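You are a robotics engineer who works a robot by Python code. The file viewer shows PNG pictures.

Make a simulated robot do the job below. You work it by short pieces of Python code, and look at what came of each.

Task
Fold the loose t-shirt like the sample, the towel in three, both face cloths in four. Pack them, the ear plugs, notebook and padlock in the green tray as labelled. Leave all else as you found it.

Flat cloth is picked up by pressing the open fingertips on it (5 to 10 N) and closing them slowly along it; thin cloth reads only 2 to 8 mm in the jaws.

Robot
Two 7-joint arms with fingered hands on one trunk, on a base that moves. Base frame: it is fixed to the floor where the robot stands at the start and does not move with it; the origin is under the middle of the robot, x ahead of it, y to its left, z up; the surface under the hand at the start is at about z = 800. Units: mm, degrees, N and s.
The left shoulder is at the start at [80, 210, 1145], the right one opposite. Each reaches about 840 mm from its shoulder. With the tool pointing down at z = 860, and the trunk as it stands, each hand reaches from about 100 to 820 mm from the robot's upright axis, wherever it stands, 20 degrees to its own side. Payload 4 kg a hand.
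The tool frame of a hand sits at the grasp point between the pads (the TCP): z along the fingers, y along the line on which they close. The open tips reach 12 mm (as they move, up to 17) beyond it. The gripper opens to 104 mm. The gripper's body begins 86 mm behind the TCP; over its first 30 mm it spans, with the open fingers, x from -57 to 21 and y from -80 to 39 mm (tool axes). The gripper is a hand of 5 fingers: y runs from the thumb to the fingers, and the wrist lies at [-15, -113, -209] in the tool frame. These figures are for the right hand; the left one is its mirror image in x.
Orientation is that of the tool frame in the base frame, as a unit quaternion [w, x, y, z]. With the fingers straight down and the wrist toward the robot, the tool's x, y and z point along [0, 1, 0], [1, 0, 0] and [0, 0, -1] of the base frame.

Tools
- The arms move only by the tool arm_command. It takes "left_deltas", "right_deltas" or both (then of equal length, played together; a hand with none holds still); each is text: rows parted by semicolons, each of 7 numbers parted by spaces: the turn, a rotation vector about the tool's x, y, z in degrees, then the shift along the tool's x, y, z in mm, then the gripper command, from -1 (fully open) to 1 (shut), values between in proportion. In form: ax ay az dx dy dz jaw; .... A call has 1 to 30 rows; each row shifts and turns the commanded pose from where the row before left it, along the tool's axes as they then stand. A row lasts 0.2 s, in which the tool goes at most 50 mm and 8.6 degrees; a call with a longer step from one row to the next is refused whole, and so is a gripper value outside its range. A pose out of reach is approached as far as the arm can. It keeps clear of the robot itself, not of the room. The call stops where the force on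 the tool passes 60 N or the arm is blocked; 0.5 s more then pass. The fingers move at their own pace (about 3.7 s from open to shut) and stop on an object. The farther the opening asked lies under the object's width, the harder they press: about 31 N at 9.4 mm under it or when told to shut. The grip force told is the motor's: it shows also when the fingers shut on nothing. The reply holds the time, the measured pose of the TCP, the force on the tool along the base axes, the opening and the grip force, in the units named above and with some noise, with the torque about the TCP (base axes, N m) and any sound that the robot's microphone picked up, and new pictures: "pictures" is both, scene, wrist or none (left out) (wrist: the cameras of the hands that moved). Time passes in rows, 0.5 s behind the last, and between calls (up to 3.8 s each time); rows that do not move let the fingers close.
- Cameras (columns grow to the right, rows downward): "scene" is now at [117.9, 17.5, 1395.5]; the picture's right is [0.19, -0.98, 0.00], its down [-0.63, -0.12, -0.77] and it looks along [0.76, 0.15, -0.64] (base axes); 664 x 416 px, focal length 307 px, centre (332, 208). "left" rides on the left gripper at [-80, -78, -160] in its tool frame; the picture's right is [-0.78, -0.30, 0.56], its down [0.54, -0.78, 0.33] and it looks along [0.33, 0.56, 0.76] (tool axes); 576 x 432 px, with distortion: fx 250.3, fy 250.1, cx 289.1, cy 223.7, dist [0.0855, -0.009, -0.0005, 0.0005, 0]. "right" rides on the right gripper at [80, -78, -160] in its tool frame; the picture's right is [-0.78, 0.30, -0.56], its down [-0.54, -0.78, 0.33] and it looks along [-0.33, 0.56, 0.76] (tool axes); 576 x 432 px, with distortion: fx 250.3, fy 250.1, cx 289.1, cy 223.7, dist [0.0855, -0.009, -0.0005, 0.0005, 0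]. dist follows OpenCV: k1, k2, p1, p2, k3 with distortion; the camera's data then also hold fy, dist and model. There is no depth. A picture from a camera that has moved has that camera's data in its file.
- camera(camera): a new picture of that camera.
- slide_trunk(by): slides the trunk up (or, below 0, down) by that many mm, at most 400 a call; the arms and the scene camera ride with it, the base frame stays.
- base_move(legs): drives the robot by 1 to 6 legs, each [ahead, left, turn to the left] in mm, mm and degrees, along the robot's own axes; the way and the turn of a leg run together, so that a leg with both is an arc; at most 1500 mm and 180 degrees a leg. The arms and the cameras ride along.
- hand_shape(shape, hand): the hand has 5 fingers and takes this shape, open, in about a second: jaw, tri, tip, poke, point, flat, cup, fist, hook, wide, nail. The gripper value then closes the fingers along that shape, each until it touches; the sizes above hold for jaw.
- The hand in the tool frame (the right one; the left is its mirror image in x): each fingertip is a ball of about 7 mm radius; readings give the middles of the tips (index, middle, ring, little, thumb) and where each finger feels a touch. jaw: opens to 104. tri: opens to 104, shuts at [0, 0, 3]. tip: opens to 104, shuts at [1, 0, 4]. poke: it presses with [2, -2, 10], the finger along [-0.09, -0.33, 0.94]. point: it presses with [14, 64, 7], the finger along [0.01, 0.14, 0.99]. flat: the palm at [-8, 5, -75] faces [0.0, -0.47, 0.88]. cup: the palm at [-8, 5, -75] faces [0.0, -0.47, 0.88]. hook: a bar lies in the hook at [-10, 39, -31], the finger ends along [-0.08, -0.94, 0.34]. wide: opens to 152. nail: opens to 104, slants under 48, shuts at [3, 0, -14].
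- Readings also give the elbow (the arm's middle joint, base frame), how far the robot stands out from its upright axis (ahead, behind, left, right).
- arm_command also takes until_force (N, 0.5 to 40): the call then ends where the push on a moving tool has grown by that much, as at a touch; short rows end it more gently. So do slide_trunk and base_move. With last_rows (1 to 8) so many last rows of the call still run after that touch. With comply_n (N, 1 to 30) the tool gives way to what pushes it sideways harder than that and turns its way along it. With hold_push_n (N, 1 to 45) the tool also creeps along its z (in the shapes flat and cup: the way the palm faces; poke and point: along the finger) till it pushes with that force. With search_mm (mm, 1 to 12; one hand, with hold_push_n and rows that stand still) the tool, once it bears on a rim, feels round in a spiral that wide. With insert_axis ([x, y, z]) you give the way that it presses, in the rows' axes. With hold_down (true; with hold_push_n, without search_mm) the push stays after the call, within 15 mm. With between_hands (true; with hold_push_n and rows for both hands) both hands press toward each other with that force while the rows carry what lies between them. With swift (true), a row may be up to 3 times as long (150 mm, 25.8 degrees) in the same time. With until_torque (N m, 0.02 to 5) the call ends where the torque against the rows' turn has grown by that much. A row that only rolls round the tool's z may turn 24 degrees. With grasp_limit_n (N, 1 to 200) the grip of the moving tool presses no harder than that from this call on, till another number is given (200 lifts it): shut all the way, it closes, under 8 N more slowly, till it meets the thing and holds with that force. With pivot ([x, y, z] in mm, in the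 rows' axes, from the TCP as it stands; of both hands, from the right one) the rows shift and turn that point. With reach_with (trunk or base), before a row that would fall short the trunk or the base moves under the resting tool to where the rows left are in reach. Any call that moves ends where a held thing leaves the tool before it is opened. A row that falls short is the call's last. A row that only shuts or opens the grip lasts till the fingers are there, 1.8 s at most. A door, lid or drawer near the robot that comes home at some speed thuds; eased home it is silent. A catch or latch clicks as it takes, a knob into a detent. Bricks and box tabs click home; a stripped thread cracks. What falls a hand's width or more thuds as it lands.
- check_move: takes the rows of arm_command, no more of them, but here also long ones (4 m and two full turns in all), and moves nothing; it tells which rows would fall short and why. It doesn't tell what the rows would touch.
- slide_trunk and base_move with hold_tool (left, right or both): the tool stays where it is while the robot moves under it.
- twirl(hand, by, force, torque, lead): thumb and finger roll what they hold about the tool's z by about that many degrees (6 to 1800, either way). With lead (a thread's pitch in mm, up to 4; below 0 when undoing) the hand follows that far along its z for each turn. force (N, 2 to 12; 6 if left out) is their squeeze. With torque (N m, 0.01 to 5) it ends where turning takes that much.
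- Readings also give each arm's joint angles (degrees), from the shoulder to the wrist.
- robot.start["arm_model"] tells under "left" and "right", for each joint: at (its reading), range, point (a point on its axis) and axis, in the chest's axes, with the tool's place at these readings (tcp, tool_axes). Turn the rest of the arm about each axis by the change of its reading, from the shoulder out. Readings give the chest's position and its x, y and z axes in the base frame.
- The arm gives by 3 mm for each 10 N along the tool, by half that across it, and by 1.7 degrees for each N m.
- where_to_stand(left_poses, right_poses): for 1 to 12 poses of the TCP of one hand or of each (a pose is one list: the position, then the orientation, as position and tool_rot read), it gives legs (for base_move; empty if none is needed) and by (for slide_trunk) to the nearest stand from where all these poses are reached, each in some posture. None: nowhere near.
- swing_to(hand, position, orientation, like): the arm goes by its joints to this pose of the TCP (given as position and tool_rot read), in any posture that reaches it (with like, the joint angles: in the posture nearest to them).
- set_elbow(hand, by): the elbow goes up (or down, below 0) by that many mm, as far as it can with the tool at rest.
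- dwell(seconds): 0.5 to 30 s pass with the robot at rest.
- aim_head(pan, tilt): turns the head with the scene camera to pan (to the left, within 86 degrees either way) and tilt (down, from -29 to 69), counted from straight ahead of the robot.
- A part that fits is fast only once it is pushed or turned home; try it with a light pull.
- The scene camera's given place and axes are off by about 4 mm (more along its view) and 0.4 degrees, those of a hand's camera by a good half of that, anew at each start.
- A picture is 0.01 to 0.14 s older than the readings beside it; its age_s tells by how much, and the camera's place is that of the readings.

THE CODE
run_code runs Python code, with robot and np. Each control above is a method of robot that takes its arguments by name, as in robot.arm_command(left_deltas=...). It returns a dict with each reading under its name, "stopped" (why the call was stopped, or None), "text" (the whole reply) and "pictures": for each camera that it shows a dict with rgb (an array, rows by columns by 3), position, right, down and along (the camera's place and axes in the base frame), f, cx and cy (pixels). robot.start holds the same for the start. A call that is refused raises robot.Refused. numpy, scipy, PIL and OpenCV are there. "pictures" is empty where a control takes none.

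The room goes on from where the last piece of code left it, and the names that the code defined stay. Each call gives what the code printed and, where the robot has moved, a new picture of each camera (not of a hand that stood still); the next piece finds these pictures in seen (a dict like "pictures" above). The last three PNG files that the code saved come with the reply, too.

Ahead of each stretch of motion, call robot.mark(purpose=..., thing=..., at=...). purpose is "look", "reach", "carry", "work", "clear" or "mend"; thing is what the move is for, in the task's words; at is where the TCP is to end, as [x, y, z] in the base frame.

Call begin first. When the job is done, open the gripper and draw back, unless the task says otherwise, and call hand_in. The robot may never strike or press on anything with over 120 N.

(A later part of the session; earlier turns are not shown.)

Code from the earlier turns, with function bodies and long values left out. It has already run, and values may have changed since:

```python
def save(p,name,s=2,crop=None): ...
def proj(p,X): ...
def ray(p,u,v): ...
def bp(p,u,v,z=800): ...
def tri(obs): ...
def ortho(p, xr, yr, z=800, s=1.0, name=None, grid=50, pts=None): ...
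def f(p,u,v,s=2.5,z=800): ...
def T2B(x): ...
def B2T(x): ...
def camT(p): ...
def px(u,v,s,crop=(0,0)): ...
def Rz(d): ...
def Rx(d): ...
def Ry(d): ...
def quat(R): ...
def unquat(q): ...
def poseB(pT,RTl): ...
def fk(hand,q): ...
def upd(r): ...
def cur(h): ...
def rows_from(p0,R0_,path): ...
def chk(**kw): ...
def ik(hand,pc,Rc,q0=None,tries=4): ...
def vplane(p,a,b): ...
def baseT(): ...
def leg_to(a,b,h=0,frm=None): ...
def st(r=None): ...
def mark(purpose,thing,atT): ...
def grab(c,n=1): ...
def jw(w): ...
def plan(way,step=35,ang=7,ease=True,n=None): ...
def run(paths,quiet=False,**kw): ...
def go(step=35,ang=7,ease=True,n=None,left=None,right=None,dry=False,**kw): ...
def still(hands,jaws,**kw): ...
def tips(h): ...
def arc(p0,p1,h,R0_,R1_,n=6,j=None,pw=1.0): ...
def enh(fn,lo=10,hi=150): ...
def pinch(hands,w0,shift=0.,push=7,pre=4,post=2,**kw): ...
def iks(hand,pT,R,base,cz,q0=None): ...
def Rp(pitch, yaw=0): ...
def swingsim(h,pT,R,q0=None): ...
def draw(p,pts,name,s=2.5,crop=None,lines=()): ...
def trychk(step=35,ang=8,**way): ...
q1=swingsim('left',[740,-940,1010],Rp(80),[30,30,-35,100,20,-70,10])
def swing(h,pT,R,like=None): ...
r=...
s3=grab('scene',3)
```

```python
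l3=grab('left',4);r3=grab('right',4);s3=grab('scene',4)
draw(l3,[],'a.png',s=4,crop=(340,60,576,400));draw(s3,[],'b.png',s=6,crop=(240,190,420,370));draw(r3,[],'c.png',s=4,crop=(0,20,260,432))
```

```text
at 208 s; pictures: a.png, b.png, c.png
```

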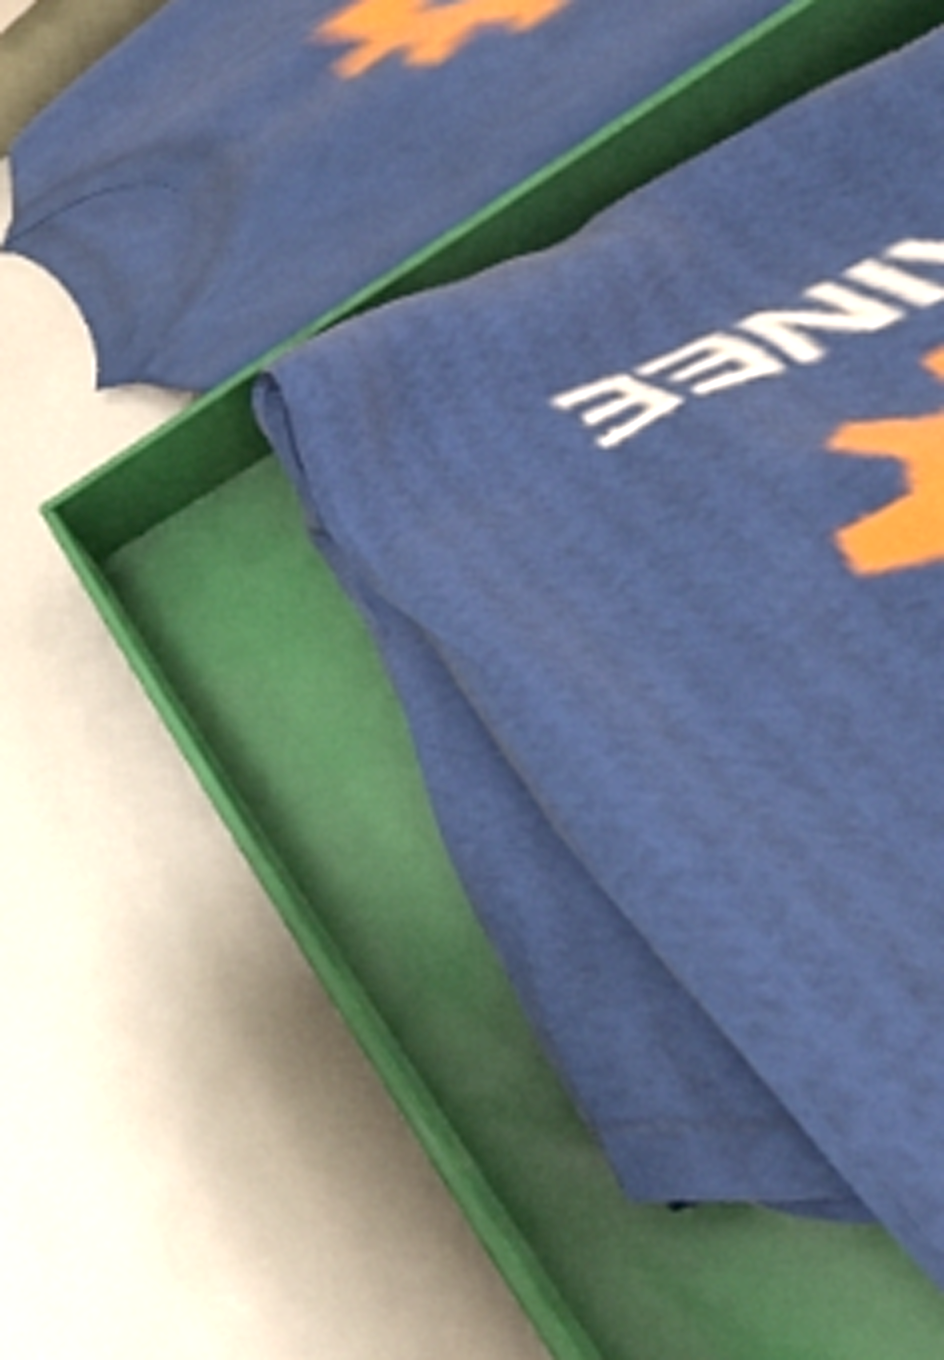

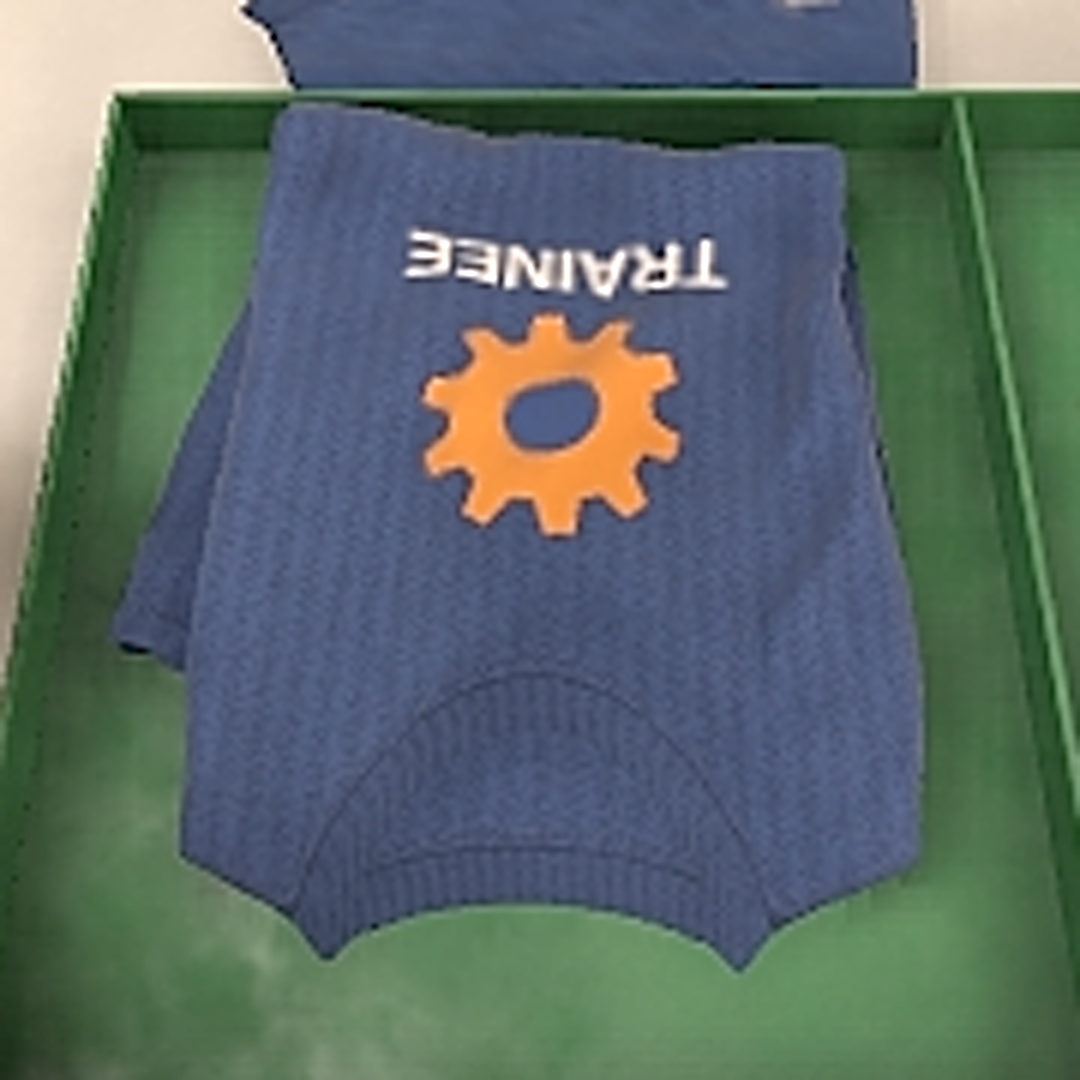

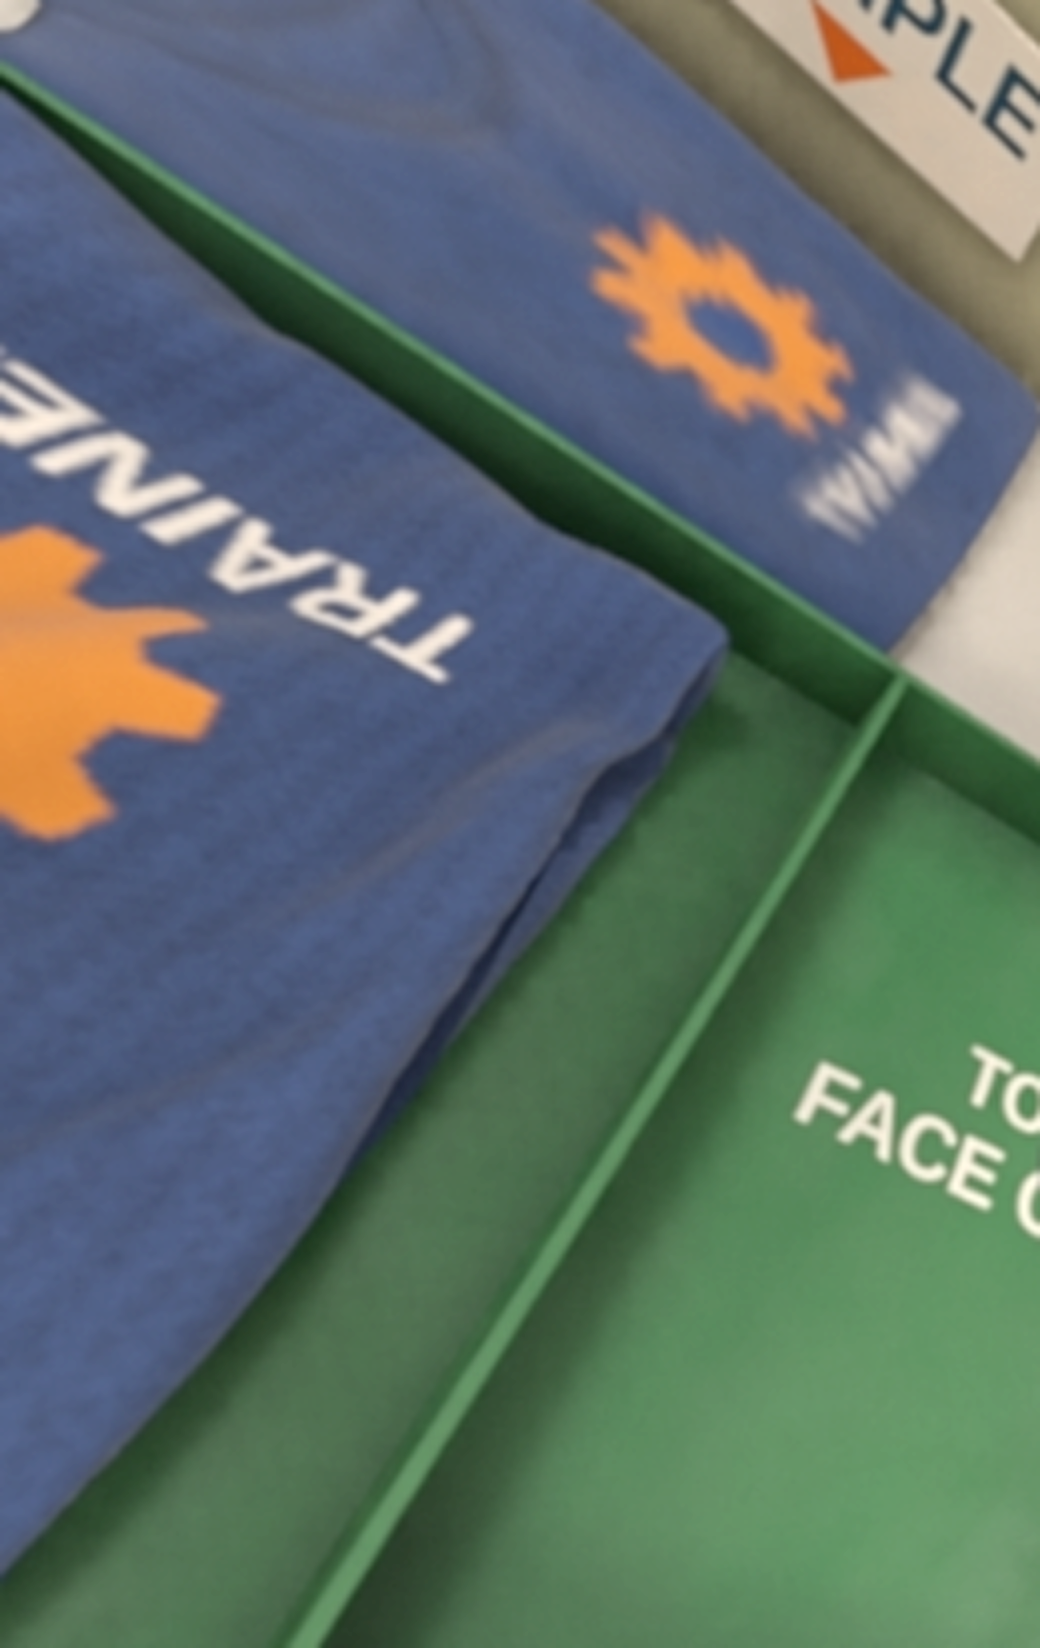

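```python
cl=(340,60);cs=(240,190);cr=(0,20)
def S(u,v): return (s3,*px(u,v,6,cs))
def L(u,v): return (l3,*px(u,v,4,cl))
def Rr(u,v): return (r3,*px(u,v,4,cr))
print('far-left corner',tri([S(283,107),L(266,370)]))
print('far-right corner',tri([S(842,152),Rr(728,636)]))
print('hem corner',tri([S(113,638),L(628,1198)]))
print('E corner',tri([S(410,231),L(552,402)]))
print('T',tri([S(727,287),Rr(450,680)]))
print('tray corner top',tri([S(115,93),L(45,510)]))
print('tray corner floor',tri([S(135,150),L(108,553)]))
print('divider top',tri([S(958,97),Rr(903,678)]))
print('gear',tri([S(424,455),L(856,575)]),tri([S(678,378),Rr(220,698)]))
```

```text
far-left corner (array([  909.5, -1079.9,   876.4]), array([0.2, 0.2]))
far-right corner (array([  897.1, -1335.9,   856.1]), array([0.4, 0.4]))
hem corner (array([  678. , -1023.2,   825.6]), array([2.5, 2.5]))
E corner (array([  868.2, -1136.9,   836.2]), array([0.2, 0.2]))
T (array([  843. , -1281.6,   828.1]), array([0.6, 0.6]))
tray corner top (array([ 941.2, -993.5,  847.7]), array([0., 0.]))
tray corner floor (array([  916.6, -1004.2,   833.5]), array([1., 1.]))
divider top (array([  929.9, -1394.1,   854.7]), array([0.7, 0.7]))
gear (array([  773.5, -1147.4,   821.8]), array([10.3, 10.3])) (array([  792.4, -1255.6,   842. ]), array([4.3, 4.3]))
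at 208 s; pictures: none, as the robot has not moved
```

```python
mark('work','t-shirt',[891,-1090,828])
J14=jw(14)
r=go(left=[([840,-1050,940],Rp(88),J14),([872,-1088,893],Rp(90),J14),([886,-1090,855],Rp(90),J14),([891,-1090,834],Rp(90),J14)],right=[([835,-1345,940],Rp(88),J14),([868,-1303,890],Rp(90),J14),([882,-1302,855],Rp(90),J14),([887,-1302,834],Rp(90),J14)],step=24)
r=still(['left','right'],[J14]*6,hold_push_n=7)
r=go(left=[([888,-1090,860],Rp(90),J14),([800,-1020,915],Rp(90,-45),-.4)],right=[([884,-1302,860],Rp(90),J14),([780,-1330,915],Rp(90,45),-.4)],step=28)
s3=grab('scene',3);ortho(s3,(440,1000),(-1460,-940),z=815,s=2,name='a.png')
```

```text
left [  891.1 -1089.9   833.9] rv [ 0.2 -0.1 -0. ] F [ 0.3 -0.2  1.4] w 14.0 gf 0.2 elb [ 490. -980. 1030.] q [1, 28, -21, 63, -4, -54, 22]
right [  888.  -1302.8   833.7] rv [-0.3  0.  -0.2] F [0.  2.2 0.3] w 13.4 gf 0.1 elb [  494. -1430.  1034.] q [4, 29, -29, 62, -2, -54, 27]
base [ 2.8160e+02 -1.1944e+03 -5.0000e-01] chest z 1303.7 t 210.7
  | left_touch: [-, [11.0, 46.7, -23.0], -, -, -]
left [  890.5 -1089.4   827.7] rv [ 0.1 -0.2 -0. ] F [-0.7  0.5  4.5] w 13.2 gf 0.1 elb [ 490. -981. 1030.] q [1, 28, -21, 61, -4, -52, 23]
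right [  888.  -1302.    825.4] rv [-0.3 -0.4 -0.2] F [-0.1  1.3  4.7] w 13.9 gf 0.1 elb [  493. -1429.  1034.] q [4, 29, -29, 60, -3, -52, 27]
base [ 2.8160e+02 -1.1944e+03 -5.0000e-01] chest z 1303.8 t 212.3
left [  800.8 -1019.9   913. ] rv [ -0.3  -0.  -45.2] F [ 1.4 -0.1 -0.6] w 73.2 gf 0.0 elb [ 447. -945. 1018.] q [25, 22, -20, 86, 35, -81, -47]
right [  780.2 -1331.1   912.2] rv [ 0.4  0.1 45.1] F [-0.3  1.7  0.1] w 71.7 gf 0.0 elb [  431. -1453.  1014.] q [26, 19, -30, 91, 33, -78, -38]
base [ 2.8160e+02 -1.1944e+03 -5.0000e-01] chest z 1303.7 t 214.7
at 215 s; pictures: scene, right, left, a.png
```

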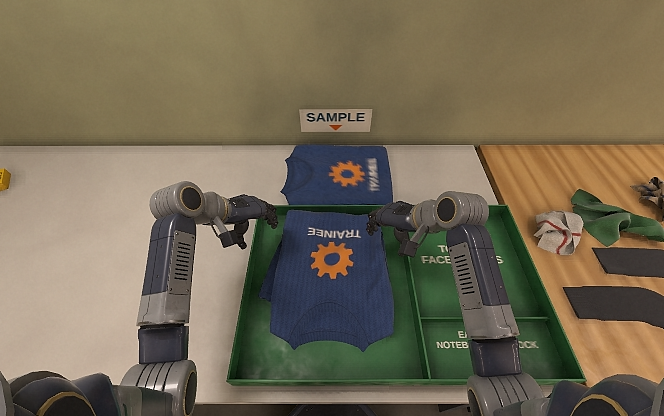

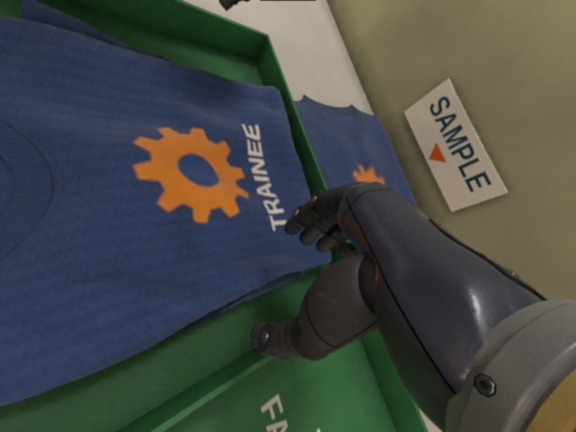

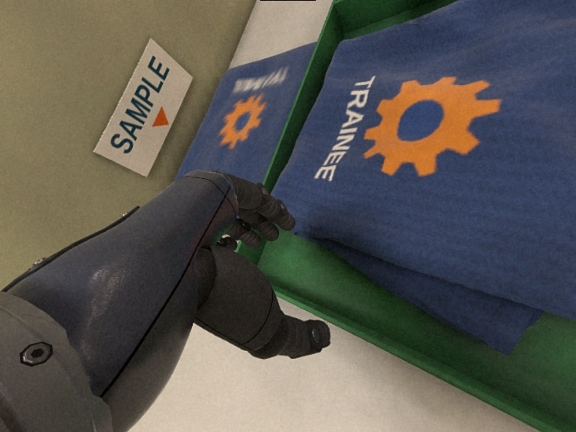

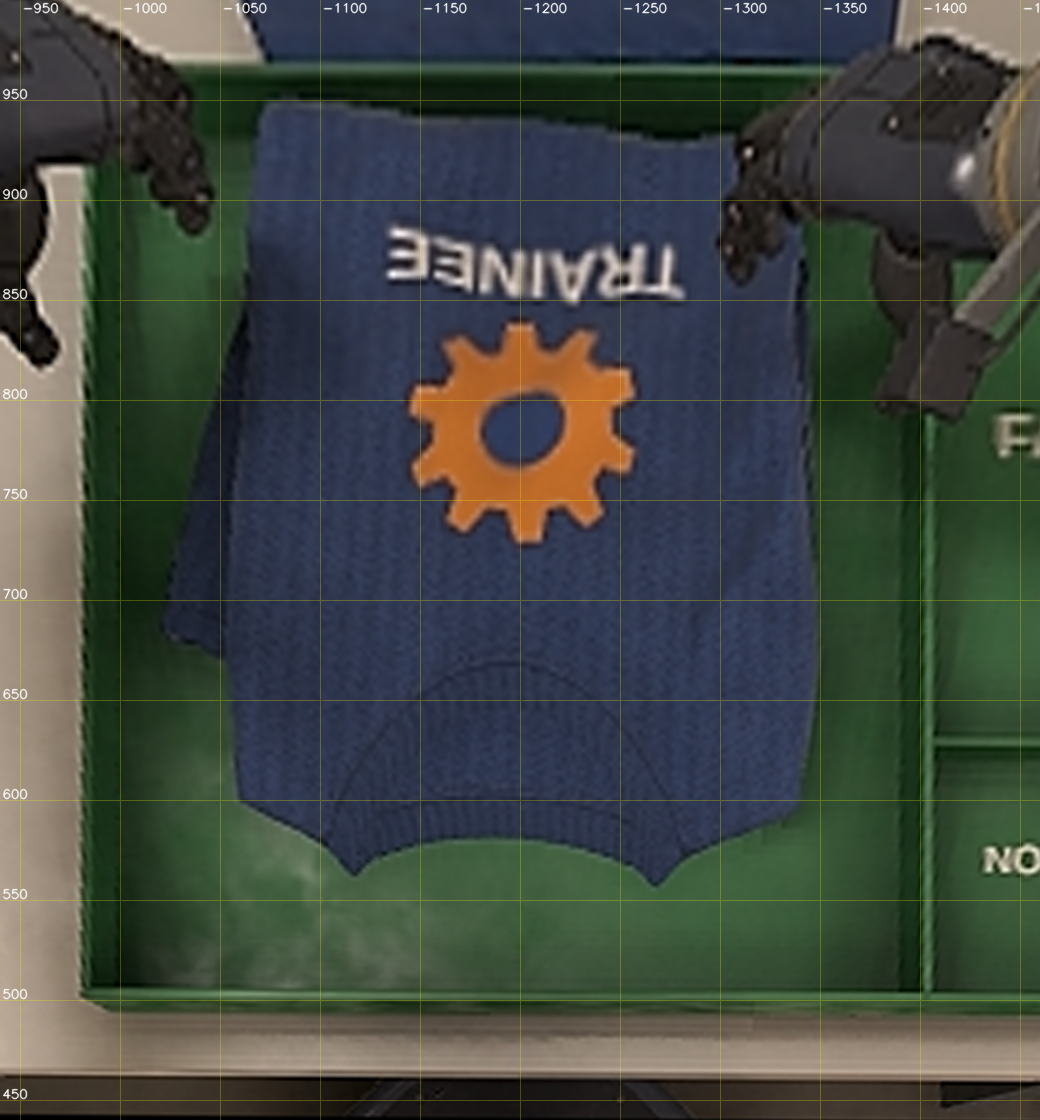

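```python
mark('work','t-shirt',[590,-1195,820])
r=go(left=[([720,-985,900],Rp(90,-80),-1),([672,-972,880],Rp(90,-90),-1)],right=[([650,-1230,885],Rp(90,80),-1),([615,-1193,832],Rp(90,90),-1)],step=28,quiet=True)
r=still(['right'],[-1]*7,hold_push_n=6)
p=cur('right')[0]
r=go(right=[(p+[-26,-4,0],Rp(90,90))],step=8)
s3=grab('scene',3);ortho(s3,(440,1000),(-1460,-940),z=815,s=2,name='a.png')
l3=grab('left',3);ortho(l3,(560,860),(-1200,-940),z=812,s=3,name='b.png',pts=tips('left'));enh('b.png',0,160)
```

```text
left [ 672.  -972.   880.2] rv [  0.4   0.1 -89.9] F [0.9 0.2 0.2] w 103.0 gf 0.0 elb [ 408. -946. 1009.] q [40, 15, -22, 88, 43, -110, -97]
right [  616.  -1193.4   817.4] rv [ 0.3 -0.6 89.7] F [-0.8  0.   4. ] w 97.4 gf 0.1 elb [  349. -1419.  1004.] q [18, 1, -40, 90, 36, -77, -72]
base [ 2.8160e+02 -1.1944e+03 -5.0000e-01] chest z 1303.7 t 219.8
left [ 671.9 -971.9  880.2] rv [  0.4   0.1 -89.9] F [1.  0.2 0.1] w 103.0 gf 0.0 elb [ 408. -946. 1009.] q [40, 15, -22, 88, 43, -110, -97]
right [  590.9 -1196.8   817.9] rv [ 0.2 -0.3 89.8] F [2.5 1.7 5.1] w 97.6 gf 0.1 elb [  319. -1408.  1006.] q [19, -5, -38, 94, 33, -79, -75]
base [ 2.8160e+02 -1.1944e+03 -5.0000e-01] chest z 1303.7 t 221.3
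at 222 s; pictures: scene, right, left, a.png, b.png
```

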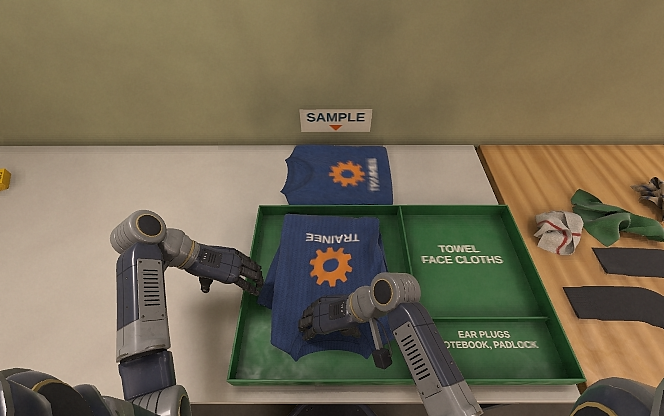

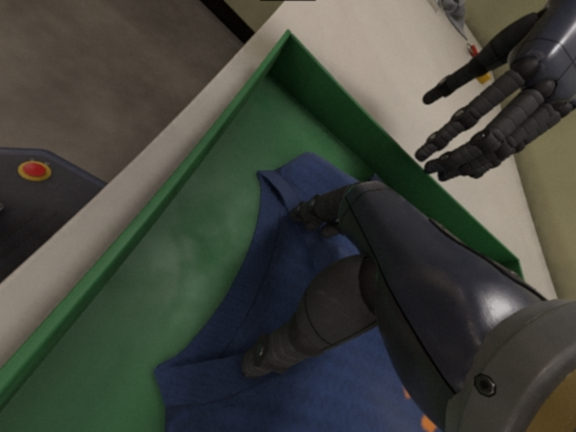

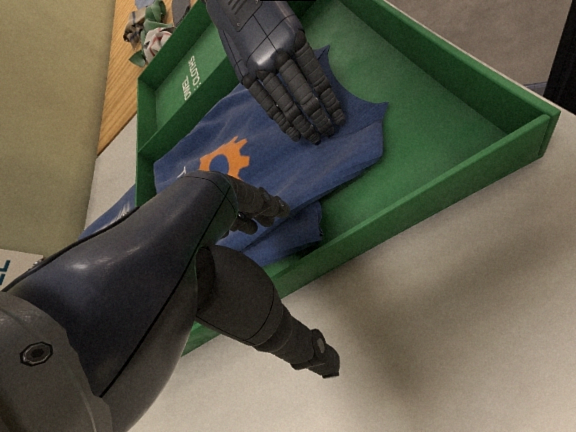

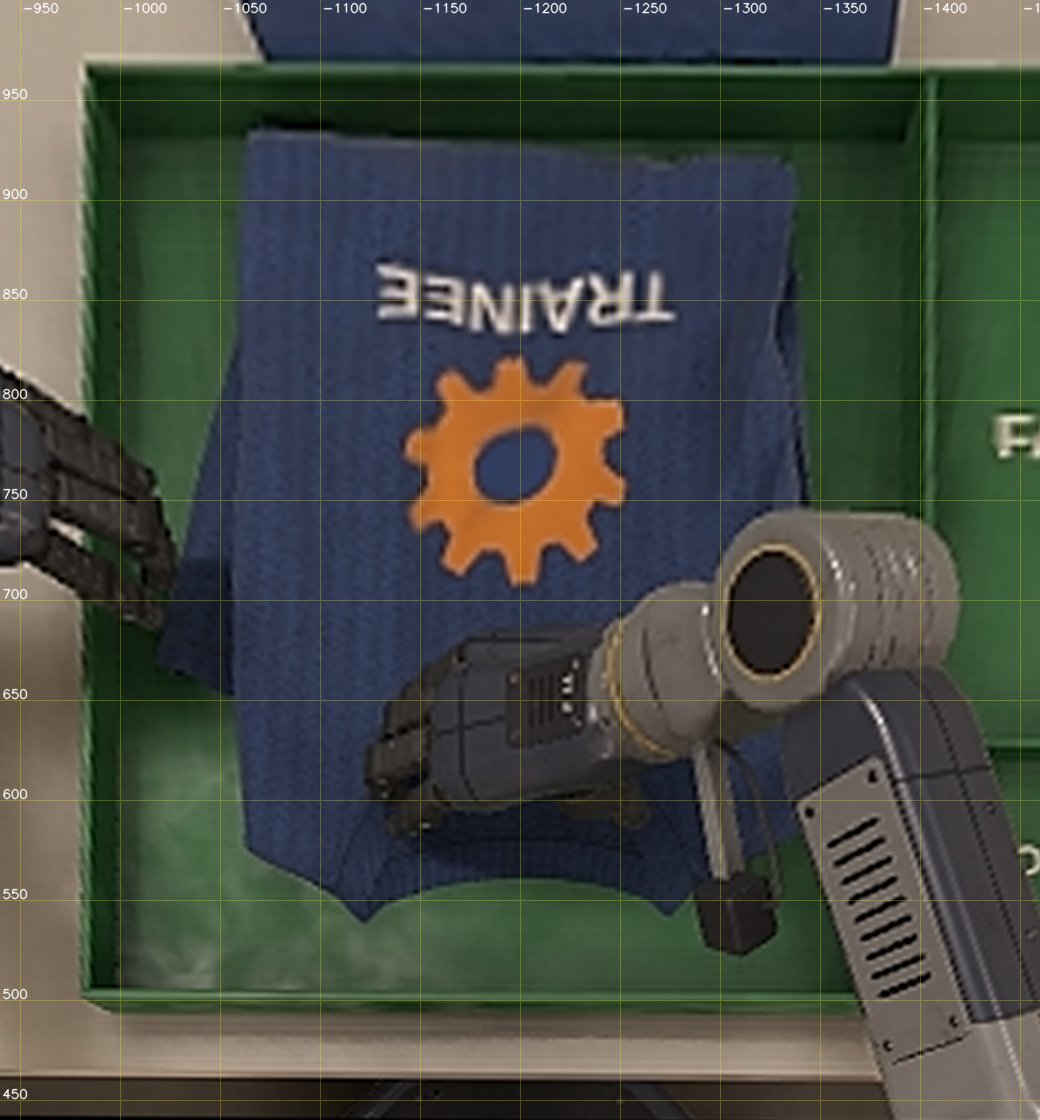

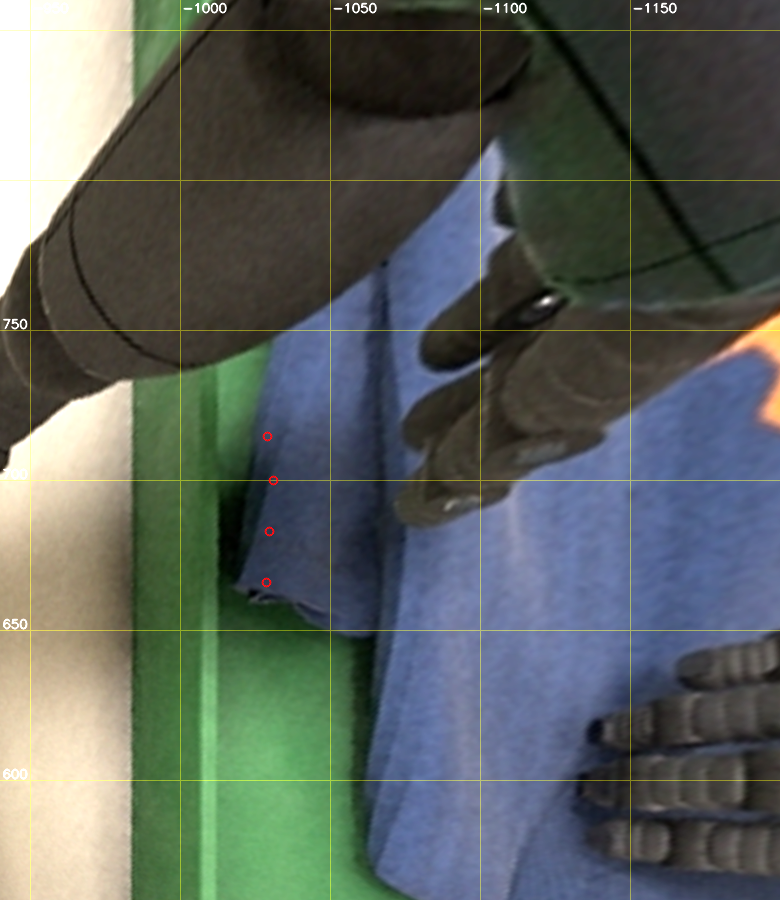

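```python
mark('work','t-shirt',[668,-1003,819])
r=go(left=[([674,-970,824],Rp(90,-90))],step=16,quiet=True)
r=still(['left'],[-1]*4,hold_push_n=4)
p=cur('left')[0]
r=go(left=[([666,-1006,p[2]],Rp(90,-90))],step=7)
r=go(left=[([666,-992,p[2]+3],Rp(90,-90)),([666,-985,860],Rp(90,-90)),([700,-960,930],Rp(88,-55))],step=20,quiet=True)
s3=grab('scene',3);ortho(s3,(440,1000),(-1460,-940),z=815,s=2,name='a.png')
```

```text
left [ 673.2 -970.   821.1] rv [ -0.3  -0.2 -89.9] F [-0.2  0.2  1.3] w 103.0 gf 0.2 elb [ 402. -950. 1008.] q [40, 14, -22, 78, 41, -102, -105]
right [  590.5 -1196.7   817.9] rv [ 0.1 -0.4 89.9] F [2.  1.6 5.2] w 97.4 gf 0.0 elb [  319. -1408.  1006.] q [19, -5, -38, 94, 33, -79, -75]
base [ 2.8160e+02 -1.1944e+03 -5.0000e-01] chest z 1303.7 t 225.3
left [  665.9 -1006.2   820.6] rv [  0.2   0.2 -89.9] F [-0.3  1.7  1.9] w 104.0 gf 0.1 elb [ 388. -964. 1005.] q [37, 10, -23, 82, 40, -99, -100]
right [  590.4 -1196.8   818. ] rv [ 0.2 -0.3 90. ] F [1.6 1.5 5.3] w 97.4 gf 0.1 elb [  319. -1408.  1006.] q [19, -5, -38, 94, 33, -79, -75]
base [ 2.8160e+02 -1.1944e+03 -5.0000e-01] chest z 1303.7 t 227.2
at 230 s; pictures: scene, left, a.png
```

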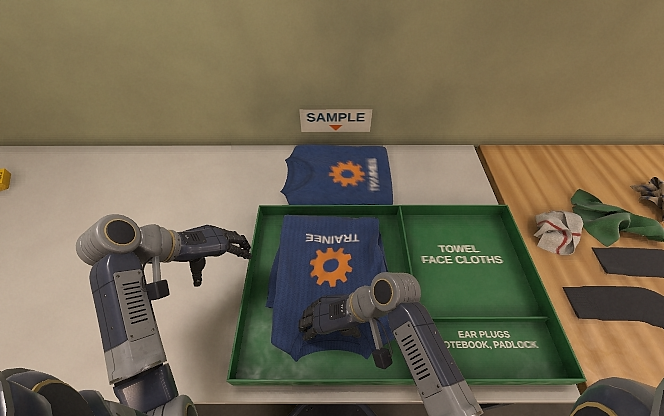

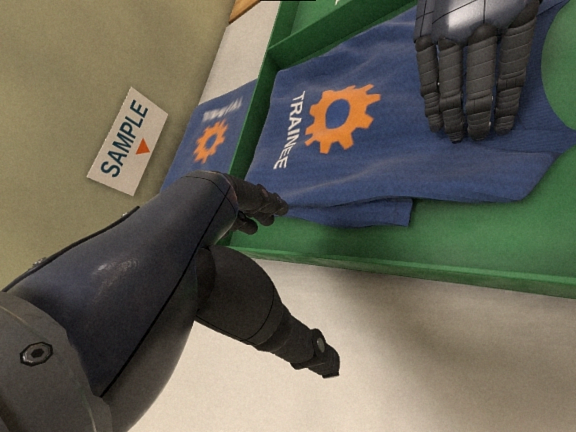

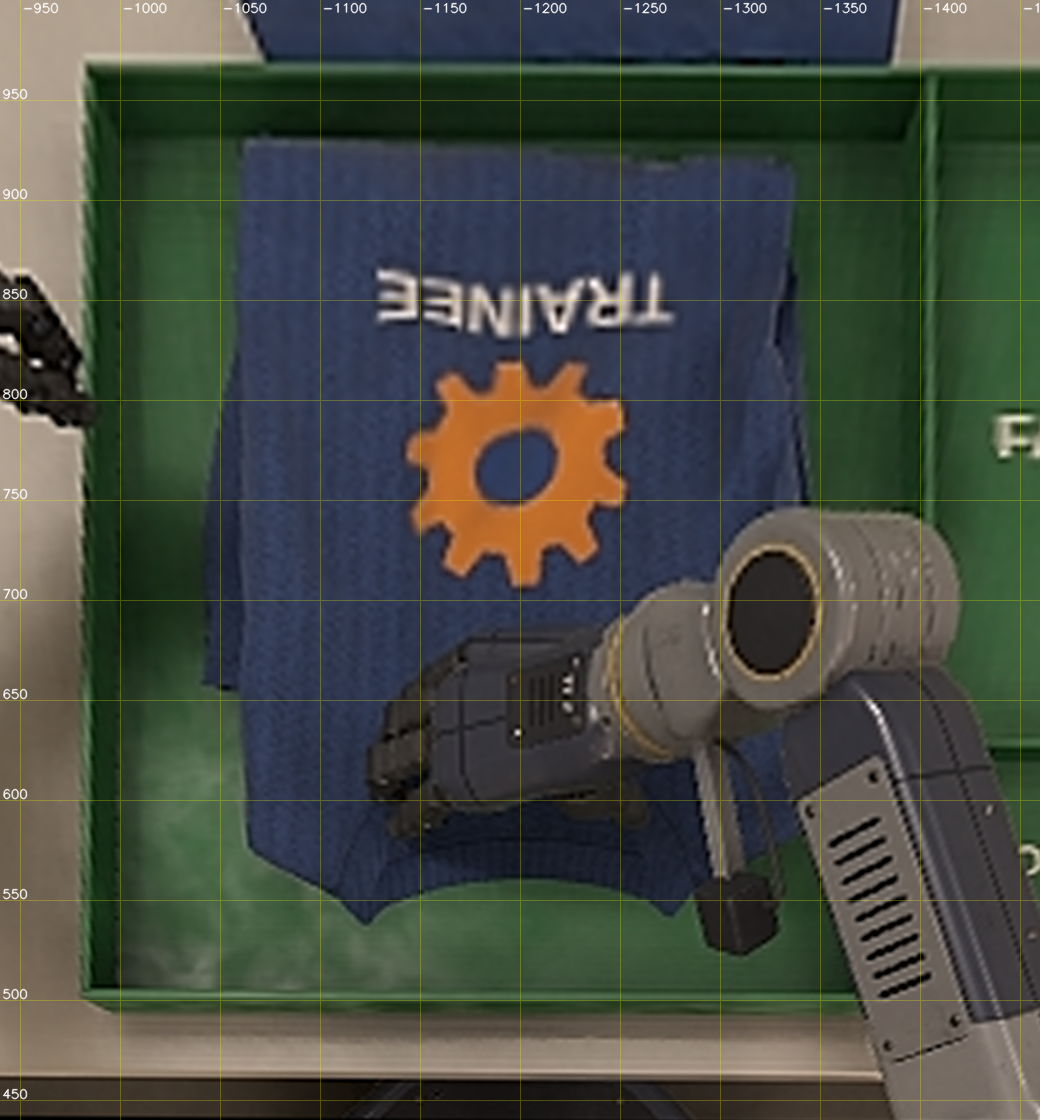

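```python
mark('mend','t-shirt',[682,-1000,817])
r=go(left=[([684,-966,865],Rp(90,-90)),([684,-968,817.5],Rp(90,-90))],step=25,quiet=True)
r=go(left=[([682,-1002,817.5],Rp(90,-90))],step=8)
mark('clear','t-shirt',[700,-940,960])
pr=cur('right')[0]
r=go(left=[([682,-994,829],Rp(90,-90)),([682,-985,870],Rp(90,-88)),([720,-930,990],Rp(82,-20))],right=[(pr+[0,0,14],Rp(90,90)),(pr+[0,-5,60],Rp(90,85)),([720,-1440,990],Rp(82,20))],step=30)
s3=grab('scene',3);ortho(s3,(440,1000),(-1460,-940),z=820,s=2,name='a.png')
```

```text
left [  681.9 -1001.9   817.8] rv [  0.2  -0.  -90. ] F [1.  1.8 0. ] w 101.2 gf 0.0 elb [ 402. -955. 1007.] q [35, 13, -22, 78, 41, -98, -101]
right [  590.2 -1196.8   818. ] rv [ 0.2 -0.3 90. ] F [1.7 0.3 4.4] w 97.7 gf 0.1 elb [  319. -1408.  1006.] q [19, -5, -38, 94, 33, -79, -75]
base [ 2.8160e+02 -1.1944e+03 -5.0000e-01] chest z 1303.7 t 234.2
left [ 720.4 -930.6  990. ] rv [ -1.5  -8.  -20.2] F [ 0.9 -0.5 -1.2] w 101.2 gf 0.1 elb [ 376. -978. 1003.] q [38, 7, -9, 116, 33, -89, -39]
right [  721.  -1436.6   990. ] rv [ 0.4 -7.6 20.3] F [ 1.1  1.  -0.3] w 97.4 gf 0.2 elb [  364. -1418.  1003.] q [36, 5, -17, 118, 28, -86, -33]
base [ 2.8160e+02 -1.1944e+03 -5.0000e-01] chest z 1303.7 t 238.0
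at 238 s; pictures: scene, right, left, a.png
```

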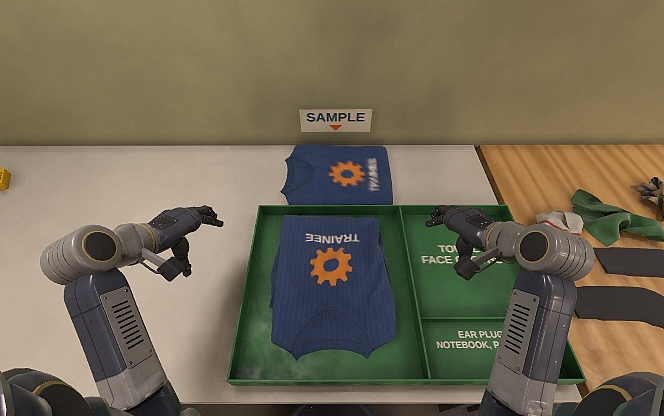

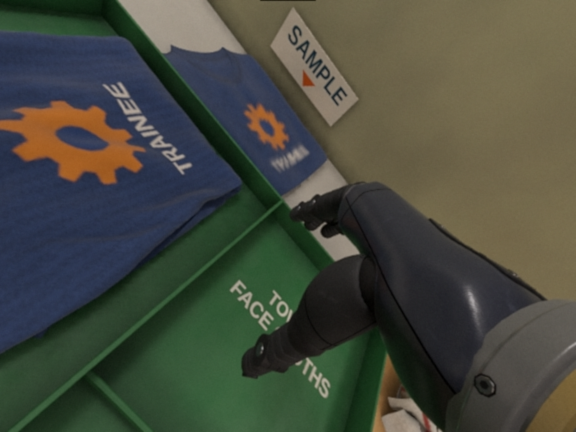

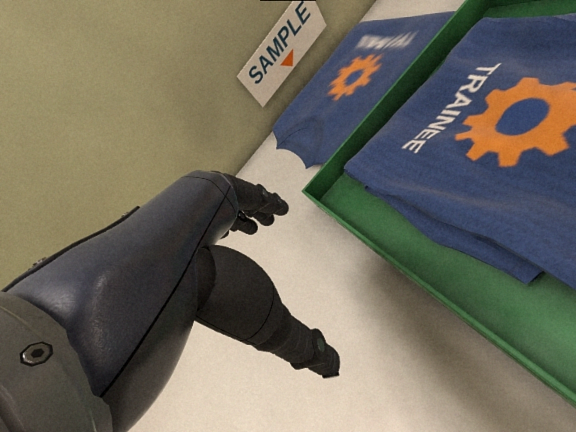

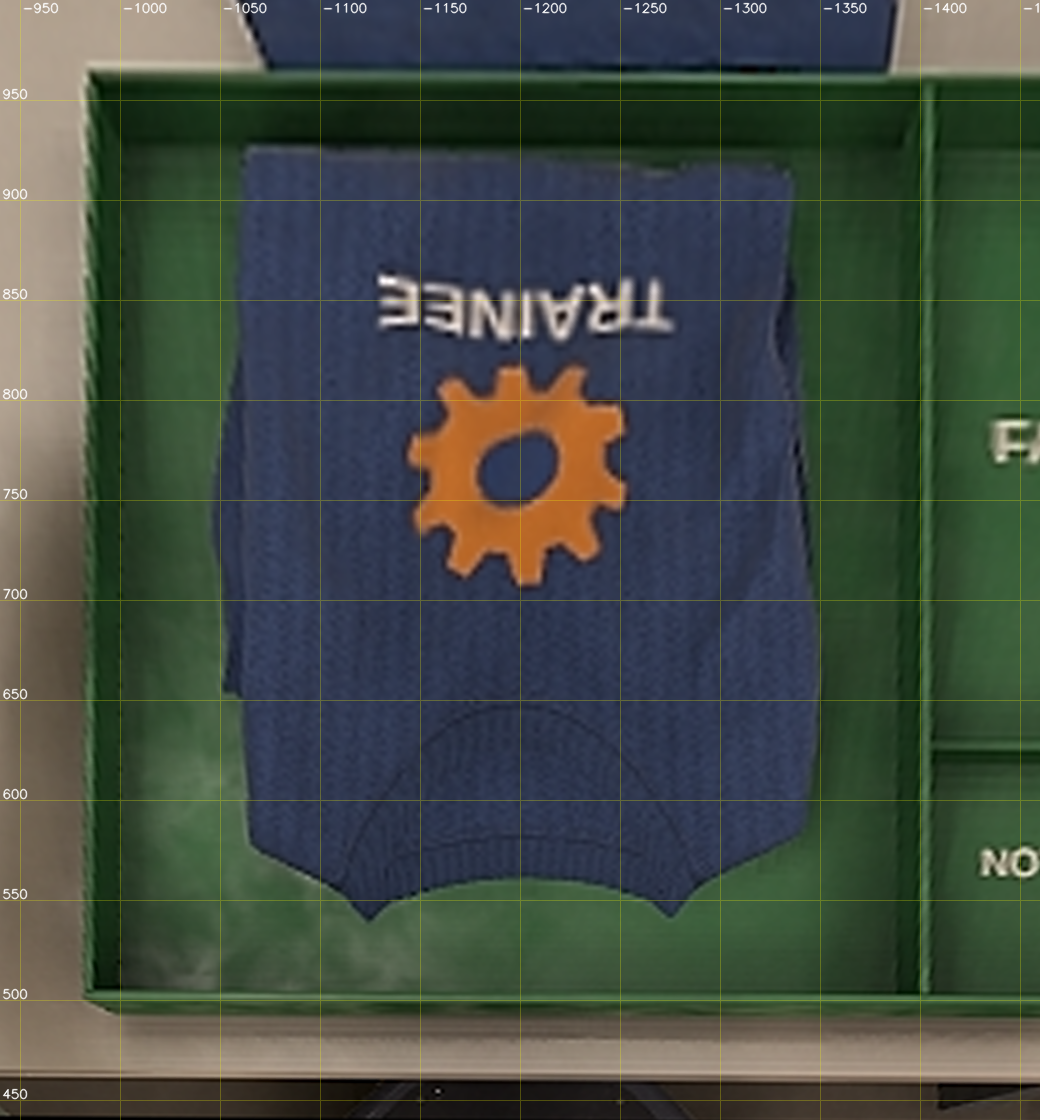

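```python
mark('reach','towel',[560,-60,990])
r=robot.base_move(legs=[leg_to(110,-90,0)]);st(r)
upd(robot.aim_head(pan=8,tilt=55))
s5=grab('scene',4);l5=grab('left',4);r5=grab('right',4)
ortho(s5,(440,1180),(-300,360),z=815,s=1.7,name='a.png')
```

```text
left [532.3 177.6 989.8] rv [ -1.5  -8.  -19. ] F [ 2.9  0.2 -1.5] w 101.2 gf 0.1 elb [ 189.  122. 1003.] q [38, 7, -9, 116, 33, -89, -39]
right [ 543.9 -328.3  990.4] rv [ 0.6 -7.6 21.6] F [-0.3  2.5 -0.5] w 97.4 gf 0.0 elb [ 187. -319. 1003.] q [36, 5, -17, 118, 28, -86, -33]
base [ 102.7 -100.     0.6] chest z 1303.7 t 244.6
at 247 s; pictures: scene, right, left, a.png
```

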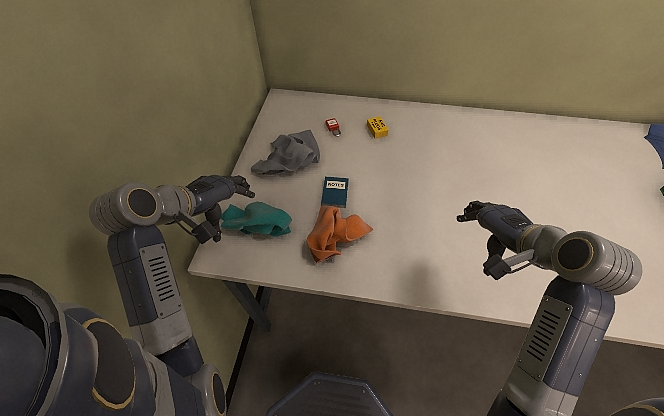

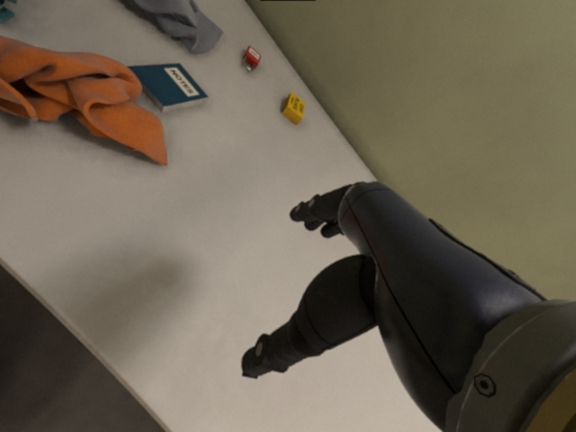

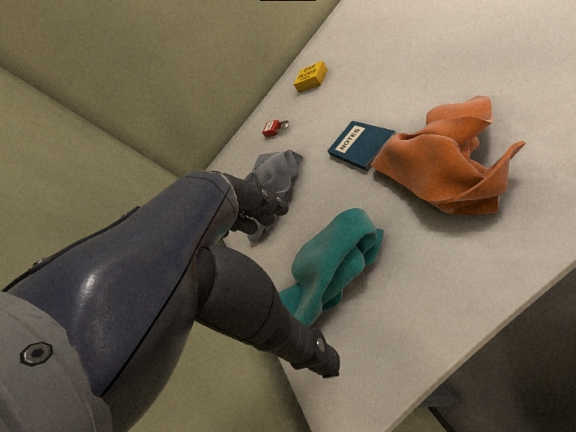

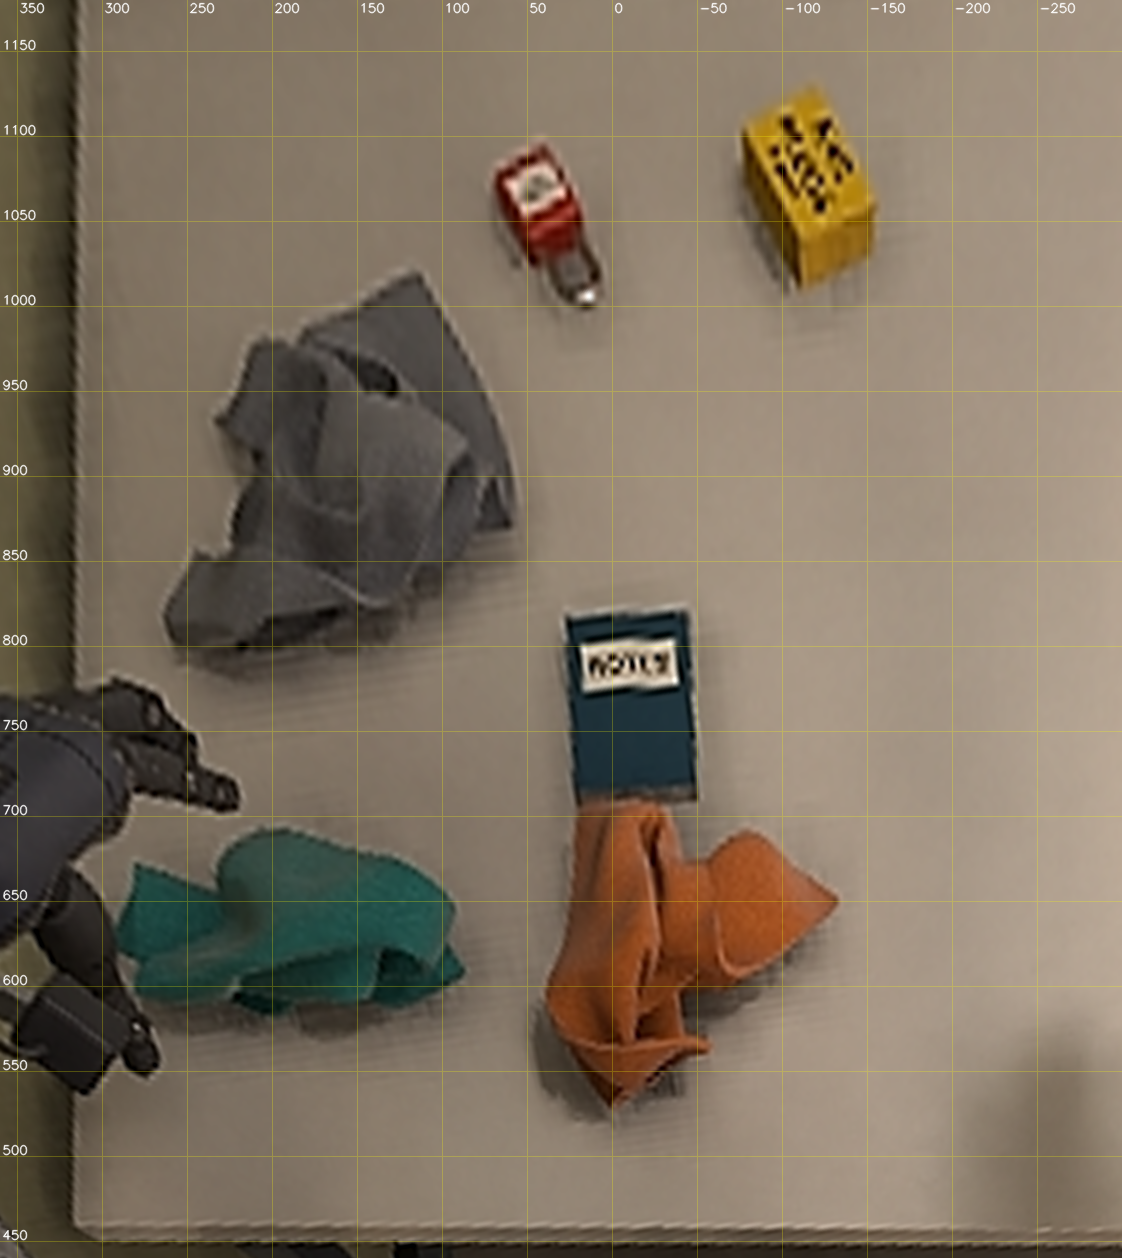

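```python
mark('reach','towel',[900,170,920])
r=robot.base_move(legs=[leg_to(300,-90,0)]);upd(r)
r=go(left=[([880,185,930],Rp(92,-10),jw(50))],step=30)
s5=grab('scene',4);l5=grab('left',4)
ortho(s5,(760,1100),(-20,320),z=820,s=3,name='a.png');enh('a.png',20,170)
draw(l5,[],'b.png',s=3,crop=(150,60,576,432))
```

```text
left [878.8 185.5 930.3] rv [  0.3   2.1 -10.3] F [-0.4  0.7 -0.9] w 49.1 gf 0.1 elb [ 497.  179. 1034.] q [23, 30, -15, 79, 19, -74, -19]
right [ 738.6 -320.7  990.3] rv [ 0.4 -7.6 21.1] F [ 1.2  1.5 -0.8] w 97.4 gf 0.1 elb [ 382. -307. 1003.] q [36, 5, -17, 119, 28, -86, -33]
base [300.7 -88.5   0.5] chest z 1303.6 t 251.1
at 252 s; pictures: scene, right, left, a.png, b.png
```

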